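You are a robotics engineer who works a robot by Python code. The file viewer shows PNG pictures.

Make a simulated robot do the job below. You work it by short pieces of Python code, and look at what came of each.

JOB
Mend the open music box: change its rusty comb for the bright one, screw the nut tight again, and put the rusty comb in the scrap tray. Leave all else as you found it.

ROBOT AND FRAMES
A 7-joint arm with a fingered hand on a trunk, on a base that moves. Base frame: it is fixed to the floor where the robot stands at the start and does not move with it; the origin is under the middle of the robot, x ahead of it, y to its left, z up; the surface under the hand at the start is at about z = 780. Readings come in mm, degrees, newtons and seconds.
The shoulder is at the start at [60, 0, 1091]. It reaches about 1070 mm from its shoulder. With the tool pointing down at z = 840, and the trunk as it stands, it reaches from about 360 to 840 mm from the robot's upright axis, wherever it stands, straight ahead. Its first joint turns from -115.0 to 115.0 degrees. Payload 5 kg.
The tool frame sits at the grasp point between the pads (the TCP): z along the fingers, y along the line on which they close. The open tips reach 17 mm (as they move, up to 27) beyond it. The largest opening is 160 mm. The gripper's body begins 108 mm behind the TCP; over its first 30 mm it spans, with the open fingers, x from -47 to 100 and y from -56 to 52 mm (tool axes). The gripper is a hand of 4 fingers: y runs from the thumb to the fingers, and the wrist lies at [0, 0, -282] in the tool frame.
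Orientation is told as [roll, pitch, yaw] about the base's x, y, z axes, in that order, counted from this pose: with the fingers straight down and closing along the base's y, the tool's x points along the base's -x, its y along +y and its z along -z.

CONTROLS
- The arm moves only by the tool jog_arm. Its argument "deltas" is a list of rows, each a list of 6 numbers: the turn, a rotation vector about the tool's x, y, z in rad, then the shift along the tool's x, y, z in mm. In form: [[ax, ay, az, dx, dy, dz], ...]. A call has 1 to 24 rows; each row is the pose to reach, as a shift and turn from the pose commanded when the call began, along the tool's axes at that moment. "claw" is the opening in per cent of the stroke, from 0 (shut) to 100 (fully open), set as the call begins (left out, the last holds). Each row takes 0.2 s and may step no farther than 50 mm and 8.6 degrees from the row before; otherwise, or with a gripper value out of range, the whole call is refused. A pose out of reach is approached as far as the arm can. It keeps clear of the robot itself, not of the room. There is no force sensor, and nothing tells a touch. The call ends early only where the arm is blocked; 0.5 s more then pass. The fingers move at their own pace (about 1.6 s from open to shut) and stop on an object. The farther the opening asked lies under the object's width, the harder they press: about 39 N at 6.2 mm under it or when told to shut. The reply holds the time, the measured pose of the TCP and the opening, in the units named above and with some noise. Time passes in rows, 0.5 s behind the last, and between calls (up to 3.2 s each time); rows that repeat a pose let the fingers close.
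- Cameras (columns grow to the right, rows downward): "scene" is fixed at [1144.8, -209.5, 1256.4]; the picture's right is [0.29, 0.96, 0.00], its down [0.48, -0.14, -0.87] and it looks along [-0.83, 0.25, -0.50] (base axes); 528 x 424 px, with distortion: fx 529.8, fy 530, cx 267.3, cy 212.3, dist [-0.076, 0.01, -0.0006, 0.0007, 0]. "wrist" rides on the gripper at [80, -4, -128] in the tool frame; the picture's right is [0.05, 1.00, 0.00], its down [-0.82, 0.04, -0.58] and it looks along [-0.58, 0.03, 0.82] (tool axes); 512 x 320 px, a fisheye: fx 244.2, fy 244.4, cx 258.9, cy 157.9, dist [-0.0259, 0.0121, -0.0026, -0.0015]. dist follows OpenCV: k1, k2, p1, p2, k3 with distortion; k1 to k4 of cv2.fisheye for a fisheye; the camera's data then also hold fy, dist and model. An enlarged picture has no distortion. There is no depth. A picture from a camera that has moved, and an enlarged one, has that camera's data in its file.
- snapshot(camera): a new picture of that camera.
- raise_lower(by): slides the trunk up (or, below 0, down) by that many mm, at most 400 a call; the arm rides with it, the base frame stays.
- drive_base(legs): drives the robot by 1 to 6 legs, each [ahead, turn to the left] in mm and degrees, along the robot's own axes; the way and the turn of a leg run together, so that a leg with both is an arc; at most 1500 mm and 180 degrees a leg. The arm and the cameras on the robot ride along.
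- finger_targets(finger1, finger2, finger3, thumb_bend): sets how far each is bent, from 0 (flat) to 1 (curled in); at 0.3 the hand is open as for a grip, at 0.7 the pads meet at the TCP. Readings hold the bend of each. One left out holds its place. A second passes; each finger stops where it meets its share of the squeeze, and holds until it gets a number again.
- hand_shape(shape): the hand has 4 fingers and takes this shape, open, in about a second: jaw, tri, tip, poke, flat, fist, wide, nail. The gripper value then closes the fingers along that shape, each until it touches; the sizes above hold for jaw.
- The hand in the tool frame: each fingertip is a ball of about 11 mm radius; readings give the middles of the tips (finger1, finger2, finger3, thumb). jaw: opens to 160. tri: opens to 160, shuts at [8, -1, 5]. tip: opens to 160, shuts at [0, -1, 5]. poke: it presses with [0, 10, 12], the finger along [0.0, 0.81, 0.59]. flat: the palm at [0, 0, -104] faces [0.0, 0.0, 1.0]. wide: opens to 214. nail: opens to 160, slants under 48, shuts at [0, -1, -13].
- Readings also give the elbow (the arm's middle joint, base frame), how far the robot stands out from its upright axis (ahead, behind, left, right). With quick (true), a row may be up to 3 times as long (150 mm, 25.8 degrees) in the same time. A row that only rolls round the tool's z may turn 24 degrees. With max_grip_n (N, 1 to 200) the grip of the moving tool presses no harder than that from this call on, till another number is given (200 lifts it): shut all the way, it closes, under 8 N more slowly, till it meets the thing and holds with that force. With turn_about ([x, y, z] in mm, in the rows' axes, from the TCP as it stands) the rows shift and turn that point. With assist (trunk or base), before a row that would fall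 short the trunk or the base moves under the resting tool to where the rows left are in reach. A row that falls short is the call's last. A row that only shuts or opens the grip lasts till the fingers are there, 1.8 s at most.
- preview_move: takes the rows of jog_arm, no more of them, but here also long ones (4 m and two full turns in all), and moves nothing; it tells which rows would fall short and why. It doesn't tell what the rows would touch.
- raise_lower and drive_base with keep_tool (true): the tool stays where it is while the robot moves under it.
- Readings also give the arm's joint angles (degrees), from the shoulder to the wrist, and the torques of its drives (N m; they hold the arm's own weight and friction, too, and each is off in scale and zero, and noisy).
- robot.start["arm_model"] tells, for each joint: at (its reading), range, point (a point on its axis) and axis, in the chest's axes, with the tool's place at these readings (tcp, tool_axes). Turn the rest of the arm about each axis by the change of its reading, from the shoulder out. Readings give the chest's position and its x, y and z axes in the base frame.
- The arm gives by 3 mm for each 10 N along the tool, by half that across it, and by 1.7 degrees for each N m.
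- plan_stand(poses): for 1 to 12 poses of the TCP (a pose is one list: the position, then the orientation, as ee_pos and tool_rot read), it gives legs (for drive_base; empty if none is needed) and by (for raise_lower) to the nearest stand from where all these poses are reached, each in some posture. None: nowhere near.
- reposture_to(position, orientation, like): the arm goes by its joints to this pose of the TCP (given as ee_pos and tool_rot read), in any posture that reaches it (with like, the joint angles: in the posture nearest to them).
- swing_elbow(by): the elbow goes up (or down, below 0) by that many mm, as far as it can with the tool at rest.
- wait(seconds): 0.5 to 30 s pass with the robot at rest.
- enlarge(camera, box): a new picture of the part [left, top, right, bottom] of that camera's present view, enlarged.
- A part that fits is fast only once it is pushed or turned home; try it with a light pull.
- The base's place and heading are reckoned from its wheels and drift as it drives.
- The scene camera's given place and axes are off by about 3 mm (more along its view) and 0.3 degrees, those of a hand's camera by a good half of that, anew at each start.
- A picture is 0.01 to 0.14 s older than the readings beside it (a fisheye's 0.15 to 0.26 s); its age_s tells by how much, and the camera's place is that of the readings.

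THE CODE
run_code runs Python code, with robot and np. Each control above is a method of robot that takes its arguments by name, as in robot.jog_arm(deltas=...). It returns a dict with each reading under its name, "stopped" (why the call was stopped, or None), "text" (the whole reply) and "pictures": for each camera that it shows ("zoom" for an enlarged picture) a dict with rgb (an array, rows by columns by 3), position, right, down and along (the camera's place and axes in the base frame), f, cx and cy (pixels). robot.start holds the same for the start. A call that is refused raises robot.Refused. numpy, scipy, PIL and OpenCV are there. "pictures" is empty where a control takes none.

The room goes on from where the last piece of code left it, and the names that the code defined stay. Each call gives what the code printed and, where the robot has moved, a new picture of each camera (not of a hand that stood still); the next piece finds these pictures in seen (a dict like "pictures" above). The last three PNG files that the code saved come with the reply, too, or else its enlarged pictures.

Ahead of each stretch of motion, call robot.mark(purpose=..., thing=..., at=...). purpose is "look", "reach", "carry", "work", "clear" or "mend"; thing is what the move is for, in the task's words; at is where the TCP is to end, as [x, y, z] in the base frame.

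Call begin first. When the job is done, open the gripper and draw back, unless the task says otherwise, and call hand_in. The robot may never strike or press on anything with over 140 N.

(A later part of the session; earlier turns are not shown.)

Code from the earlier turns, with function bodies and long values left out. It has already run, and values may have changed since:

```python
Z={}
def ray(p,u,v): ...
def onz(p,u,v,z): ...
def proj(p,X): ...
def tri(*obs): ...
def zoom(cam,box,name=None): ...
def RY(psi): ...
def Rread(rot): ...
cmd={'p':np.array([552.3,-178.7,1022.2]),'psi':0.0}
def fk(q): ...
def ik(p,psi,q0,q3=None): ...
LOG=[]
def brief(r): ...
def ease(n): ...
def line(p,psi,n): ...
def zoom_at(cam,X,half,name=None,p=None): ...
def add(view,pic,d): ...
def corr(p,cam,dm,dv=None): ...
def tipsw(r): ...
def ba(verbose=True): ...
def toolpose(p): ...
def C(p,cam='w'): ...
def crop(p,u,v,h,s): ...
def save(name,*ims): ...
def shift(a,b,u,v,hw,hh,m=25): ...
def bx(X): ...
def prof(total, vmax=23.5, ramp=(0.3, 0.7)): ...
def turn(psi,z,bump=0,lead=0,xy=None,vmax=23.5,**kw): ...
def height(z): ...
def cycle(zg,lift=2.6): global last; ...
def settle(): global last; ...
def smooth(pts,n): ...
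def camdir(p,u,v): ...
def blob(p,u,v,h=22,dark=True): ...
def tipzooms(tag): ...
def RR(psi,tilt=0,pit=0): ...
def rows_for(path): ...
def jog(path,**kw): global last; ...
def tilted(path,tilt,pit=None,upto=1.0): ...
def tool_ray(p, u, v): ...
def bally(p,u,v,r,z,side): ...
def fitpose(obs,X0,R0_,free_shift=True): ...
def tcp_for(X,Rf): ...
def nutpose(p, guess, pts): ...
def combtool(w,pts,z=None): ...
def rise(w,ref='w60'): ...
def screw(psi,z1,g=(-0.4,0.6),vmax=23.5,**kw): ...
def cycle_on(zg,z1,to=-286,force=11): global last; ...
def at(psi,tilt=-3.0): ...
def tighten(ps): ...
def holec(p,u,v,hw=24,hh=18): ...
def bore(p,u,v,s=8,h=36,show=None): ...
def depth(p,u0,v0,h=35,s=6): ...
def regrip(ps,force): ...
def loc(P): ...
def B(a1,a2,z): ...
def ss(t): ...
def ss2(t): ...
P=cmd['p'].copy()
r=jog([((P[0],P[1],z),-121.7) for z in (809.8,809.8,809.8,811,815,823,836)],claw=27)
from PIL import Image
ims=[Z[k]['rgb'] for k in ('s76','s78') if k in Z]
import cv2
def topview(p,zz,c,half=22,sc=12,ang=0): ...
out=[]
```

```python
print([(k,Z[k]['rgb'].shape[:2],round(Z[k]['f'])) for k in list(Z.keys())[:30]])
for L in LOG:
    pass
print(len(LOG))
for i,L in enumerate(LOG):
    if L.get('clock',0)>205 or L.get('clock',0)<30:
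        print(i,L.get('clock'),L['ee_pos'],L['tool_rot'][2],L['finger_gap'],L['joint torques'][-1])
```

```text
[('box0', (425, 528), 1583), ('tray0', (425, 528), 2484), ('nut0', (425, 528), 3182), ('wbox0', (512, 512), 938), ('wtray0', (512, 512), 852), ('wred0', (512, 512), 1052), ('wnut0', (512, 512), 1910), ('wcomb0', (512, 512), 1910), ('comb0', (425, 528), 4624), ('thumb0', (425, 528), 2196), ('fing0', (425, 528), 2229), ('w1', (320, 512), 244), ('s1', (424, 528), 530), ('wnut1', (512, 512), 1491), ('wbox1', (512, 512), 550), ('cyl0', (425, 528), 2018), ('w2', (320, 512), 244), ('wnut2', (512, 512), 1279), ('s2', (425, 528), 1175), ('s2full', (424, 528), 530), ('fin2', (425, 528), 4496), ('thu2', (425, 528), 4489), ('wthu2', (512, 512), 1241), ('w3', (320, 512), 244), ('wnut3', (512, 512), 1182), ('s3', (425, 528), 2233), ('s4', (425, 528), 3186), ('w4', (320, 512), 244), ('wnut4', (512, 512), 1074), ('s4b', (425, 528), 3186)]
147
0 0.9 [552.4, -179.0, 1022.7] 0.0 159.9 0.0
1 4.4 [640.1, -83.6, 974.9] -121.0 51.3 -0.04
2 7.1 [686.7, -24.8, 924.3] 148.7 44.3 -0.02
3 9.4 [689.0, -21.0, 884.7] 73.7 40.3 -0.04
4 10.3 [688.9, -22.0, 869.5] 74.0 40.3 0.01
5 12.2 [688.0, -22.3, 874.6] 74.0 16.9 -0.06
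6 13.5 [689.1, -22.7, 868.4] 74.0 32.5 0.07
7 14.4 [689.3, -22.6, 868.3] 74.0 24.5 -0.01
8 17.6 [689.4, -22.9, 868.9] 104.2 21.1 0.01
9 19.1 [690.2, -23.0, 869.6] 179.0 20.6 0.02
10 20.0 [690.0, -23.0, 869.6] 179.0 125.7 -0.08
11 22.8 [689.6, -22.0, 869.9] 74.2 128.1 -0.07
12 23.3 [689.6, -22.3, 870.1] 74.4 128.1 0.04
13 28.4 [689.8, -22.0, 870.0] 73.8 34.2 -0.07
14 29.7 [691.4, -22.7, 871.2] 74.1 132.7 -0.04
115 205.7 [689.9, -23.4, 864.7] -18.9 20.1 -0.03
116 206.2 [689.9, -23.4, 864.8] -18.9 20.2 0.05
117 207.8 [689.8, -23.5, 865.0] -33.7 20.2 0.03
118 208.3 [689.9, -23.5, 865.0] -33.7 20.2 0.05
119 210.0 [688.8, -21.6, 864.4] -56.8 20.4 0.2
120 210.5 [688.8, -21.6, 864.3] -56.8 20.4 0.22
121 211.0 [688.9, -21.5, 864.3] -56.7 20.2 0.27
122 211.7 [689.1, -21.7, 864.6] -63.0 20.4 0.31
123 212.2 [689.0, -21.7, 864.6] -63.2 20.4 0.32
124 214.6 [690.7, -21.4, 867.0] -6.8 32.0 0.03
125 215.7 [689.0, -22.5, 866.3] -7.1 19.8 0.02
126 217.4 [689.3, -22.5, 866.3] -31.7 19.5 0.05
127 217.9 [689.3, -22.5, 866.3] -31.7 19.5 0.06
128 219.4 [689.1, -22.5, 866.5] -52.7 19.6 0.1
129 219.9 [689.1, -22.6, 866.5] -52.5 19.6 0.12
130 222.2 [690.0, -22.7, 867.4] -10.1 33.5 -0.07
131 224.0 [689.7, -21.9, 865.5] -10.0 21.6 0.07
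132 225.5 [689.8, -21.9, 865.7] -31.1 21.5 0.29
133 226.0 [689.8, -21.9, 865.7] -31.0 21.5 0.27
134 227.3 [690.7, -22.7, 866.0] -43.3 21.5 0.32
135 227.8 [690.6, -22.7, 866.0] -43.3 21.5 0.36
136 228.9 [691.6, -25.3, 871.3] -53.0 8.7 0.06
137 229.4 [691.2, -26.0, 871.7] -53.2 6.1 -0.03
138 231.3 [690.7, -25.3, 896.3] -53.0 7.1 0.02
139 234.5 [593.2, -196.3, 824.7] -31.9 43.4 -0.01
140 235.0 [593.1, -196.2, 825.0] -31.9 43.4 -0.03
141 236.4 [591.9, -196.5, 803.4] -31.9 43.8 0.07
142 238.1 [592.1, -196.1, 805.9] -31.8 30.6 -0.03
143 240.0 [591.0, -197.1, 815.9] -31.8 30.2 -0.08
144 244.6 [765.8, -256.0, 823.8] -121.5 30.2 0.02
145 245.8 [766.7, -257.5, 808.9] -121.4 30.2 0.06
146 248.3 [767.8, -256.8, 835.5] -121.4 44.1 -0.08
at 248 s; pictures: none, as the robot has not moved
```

```python
for i,L in enumerate(LOG[:40]):
    if i>=13: print(i,L.get('clock'),L['ee_pos'],L['tool_rot'][2],L['finger_gap'],L['joint torques'][-1])
Image.fromarray(np.hstack([Z['nut0']['rgb'],Z['s86']['rgb']])).save('cmp.png')
```

```text
13 28.4 [689.8, -22.0, 870.0] 73.8 34.2 -0.07
14 29.7 [691.4, -22.7, 871.2] 74.1 132.7 -0.04
15 31.2 [690.0, -22.6, 879.9] 119.0 125.2 -0.03
16 32.2 [691.3, -22.1, 871.2] 119.1 32.9 0.04
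17 33.5 [688.8, -22.8, 869.4] 118.9 22.3 -0.02
18 34.4 [688.8, -22.7, 869.5] 118.9 133.8 -0.02
19 38.0 [686.4, -21.0, 876.1] 74.6 120.9 -0.02
20 43.2 [689.0, -23.8, 870.6] 73.5 33.8 -0.03
21 44.5 [690.1, -22.0, 871.0] 73.8 20.4 -0.13
22 46.6 [690.5, -23.1, 871.4] -166.0 21.7 0.06
23 47.6 [690.5, -23.2, 871.3] -166.1 131.4 -0.09
24 50.6 [690.0, -22.9, 871.6] 74.2 137.5 -0.12
25 51.2 [689.2, -22.4, 872.6] 73.9 137.1 -0.01
26 56.1 [690.1, -21.9, 871.0] 73.5 33.2 0.02
27 57.4 [689.6, -21.7, 870.5] 73.8 21.9 -0.08
28 58.3 [689.6, -23.1, 870.7] 73.8 133.5 -0.08
29 62.3 [689.0, -22.6, 872.8] 74.4 137.6 0.04
30 67.2 [688.3, -23.0, 870.6] 74.0 32.3 0.04
31 68.3 [688.1, -22.9, 870.1] 74.0 21.9 -0.02
32 69.2 [688.2, -22.9, 870.1] 74.0 136.6 -0.09
33 73.3 [690.9, -23.5, 873.3] 74.2 137.0 0.02
34 73.9 [690.0, -23.1, 876.0] 73.9 137.0 -0.04
35 77.5 [622.4, 2.1, 855.7] 13.7 137.0 0.02
36 78.0 [622.6, 2.1, 855.9] 13.9 137.0 -0.1
37 79.5 [621.4, 1.1, 840.3] 13.8 137.1 -0.05
38 80.0 [621.5, 0.7, 839.7] 13.9 137.0 0.01
39 81.5 [625.3, -0.3, 876.1] 17.0 72.4 -0.11
at 248 s; pictures: cmp.png
```

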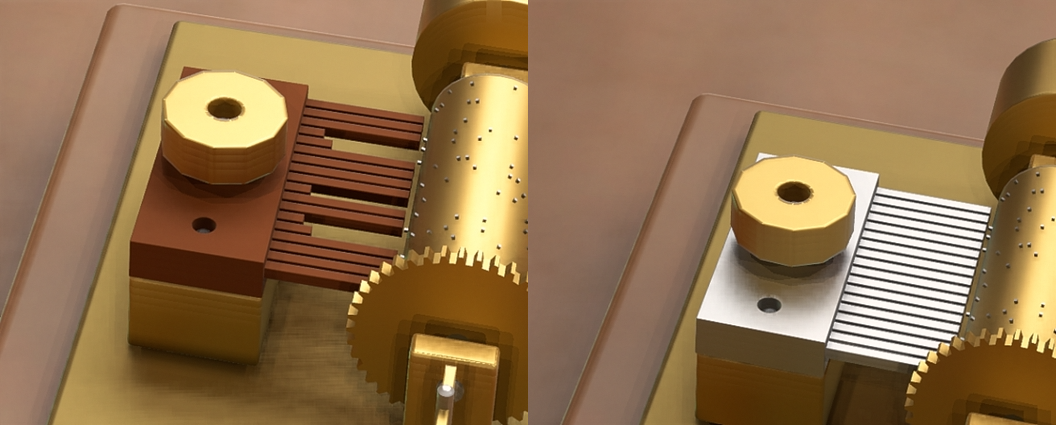

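```python
def dark(img,u,v,hw,hh):
    g=img[int(v-hh):int(v+hh),int(u-hw):int(u+hw)]
    return cv2.resize(g,None,fx=6,fy=6,interpolation=cv2.INTER_CUBIC)
for k,hole,pin,corn in (('nut0',(224.5,107.5),(204,225),((130,241),(183,68),(308,86),(265,262))),('s86',(265.5,191.5),(241,305),((168,319),(231,153),(351,174),(300,342)))):
    q=C(Z[k],'s')
    for zt in (846,):
        c4=np.array([onz(q,*c,zt) for c in corn]);cen=c4.mean(0)
        ax=(c4[0]+c4[3]-c4[1]-c4[2]);L_=np.linalg.norm(ax)/2;ax/=np.linalg.norm(ax)
        pp=onz(q,*pin,zt);st=pp-20*ax
        o,d=ray(q,*hole);t=((st-o)[:2]@d[:2])/(d[:2]@d[:2]);X=o+t*d
        print(k,'len',L_.round(1),'axis',np.degrees(np.arctan2(ax[1],ax[0])).round(1),'stud',st.round(1),'cen',cen.round(1),'nut top over comb',(X[2]-zt).round(2),'lat',np.linalg.norm((X-st)[:2]).round(2))
out=[]
for k,hole,ang in (('nut0',(224.5,107.5),None),('s86',(265.5,191.5),None)):
    q=C(Z[k],'s');c=onz(q,*hole,862)
    out.append(topview(Z[k],862,c,half=26,sc=10,ang=-31))
Image.fromarray(np.hstack(out)).save('top.png')
```

```text
nut0 len 56.1 axis -30.9 stud [683.5 -20.1 846. ] cen [683.5 -19.9 846. ] nut top over comb 13.63 lat 0.06
s86 len 56.6 axis -33.3 stud [674.6 -11.9 846. ] cen [674.5 -11.5 846. ] nut top over comb 13.73 lat 0.2
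at 248 s; pictures: top.png
```

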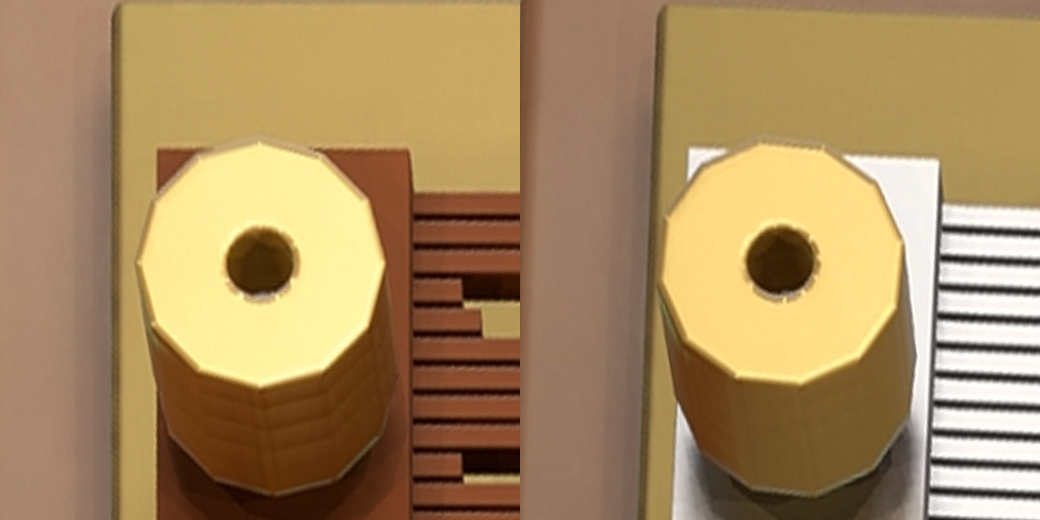

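```python
ks=['s69','s70','s71','s72','s73','s74','s75','s76','s77','s78']
out=[]
for k in ks:
    q=C(Z[k],'s')
    c=onz(C(Z['s76'],'s'),255,168,862) if k not in ('s77','s78') else onz(C(Z['s78'],'s'),281,171,862)
    im=topview(Z[k],862,c,half=19,sc=8,ang=-31).copy()
    cv2.putText(im,k,(5,20),cv2.FONT_HERSHEY_SIMPLEX,0.7,(255,0,0),2)
    out.append(im)
Image.fromarray(np.vstack([np.hstack(out[:5]),np.hstack(out[5:])])).save('top.png')
```

```text
at 248 s; pictures: top.png
```

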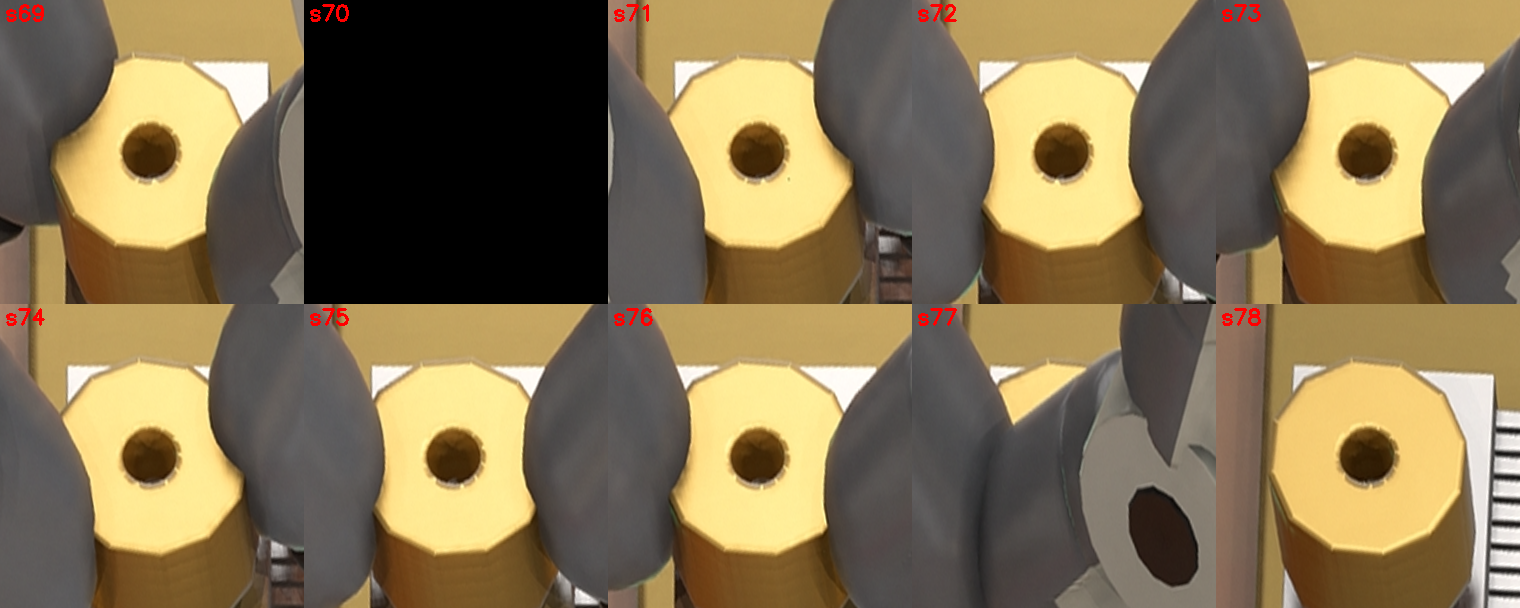

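```python
robot.mark(purpose='clear',thing='scrap tray and music box',at=[640,-215,950])
r=jog(smooth([(745,-250,890,-121.7),(640,-215,950,-121.7)],9),claw=100)
z=zoom('scene',[30,190,430,424],'fin')
z=zoom('scene',[60,330,200,424],'fintray')
z=zoom('scene',[250,240,410,410],'finbox')
```

```text
rows 9 max step 30.1 0.0
t 250.5 pos [638.6, -212.9, 950.1] rot [0.3, 0.0, -121.5] cmd [ 640. -215.  950.] -121.7 gap 159.3 stop None
  tips [[29.8, 125.1, -14.9], [0.1, 91.2, 5.6], [-29.8, 123.5, -12.7], [-0.3, -93.1, 4.4]] bend [0.02, 0.3, 0.02, 0.3]
  q [11.6, 35.2, -12.5, 84.2, -11.9, 72.0, -14.2] tau [1.75, -30.67, -4.48, -13.01, 0.01, -0.02, -0.05] chest [0.0, 0.4, 1091.3]
at 251 s; pictures: scene, wrist, 471_zoom.png, 472_zoom.png, 473_zoom.png
```

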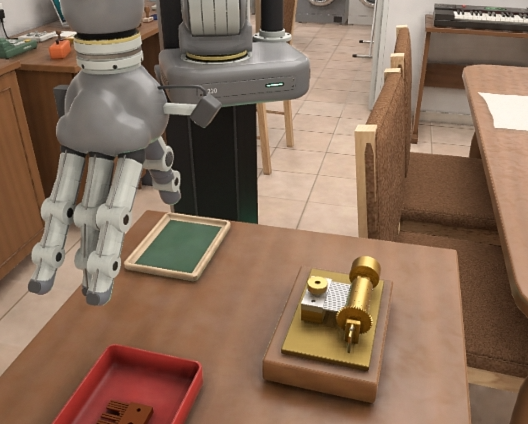

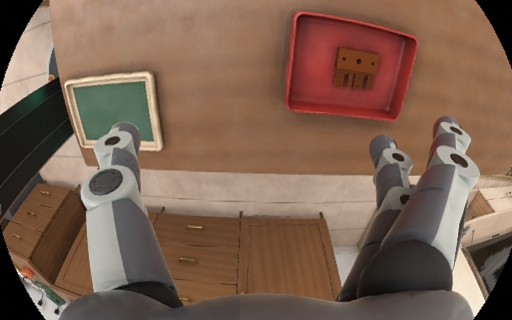

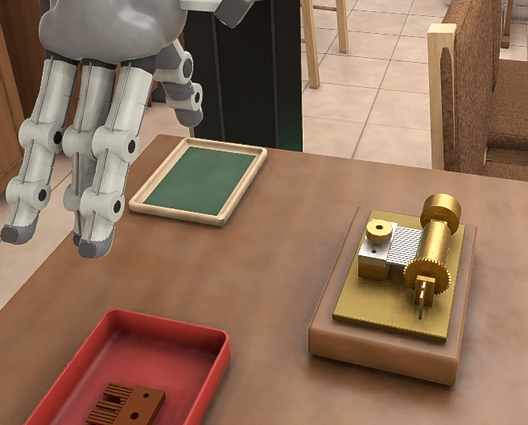

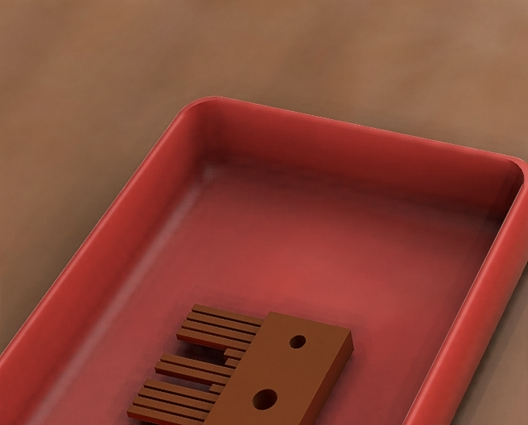

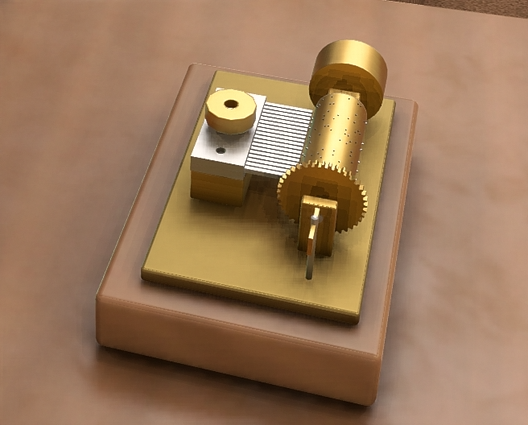

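Request:
hand_in()

```text
Handed in.
```

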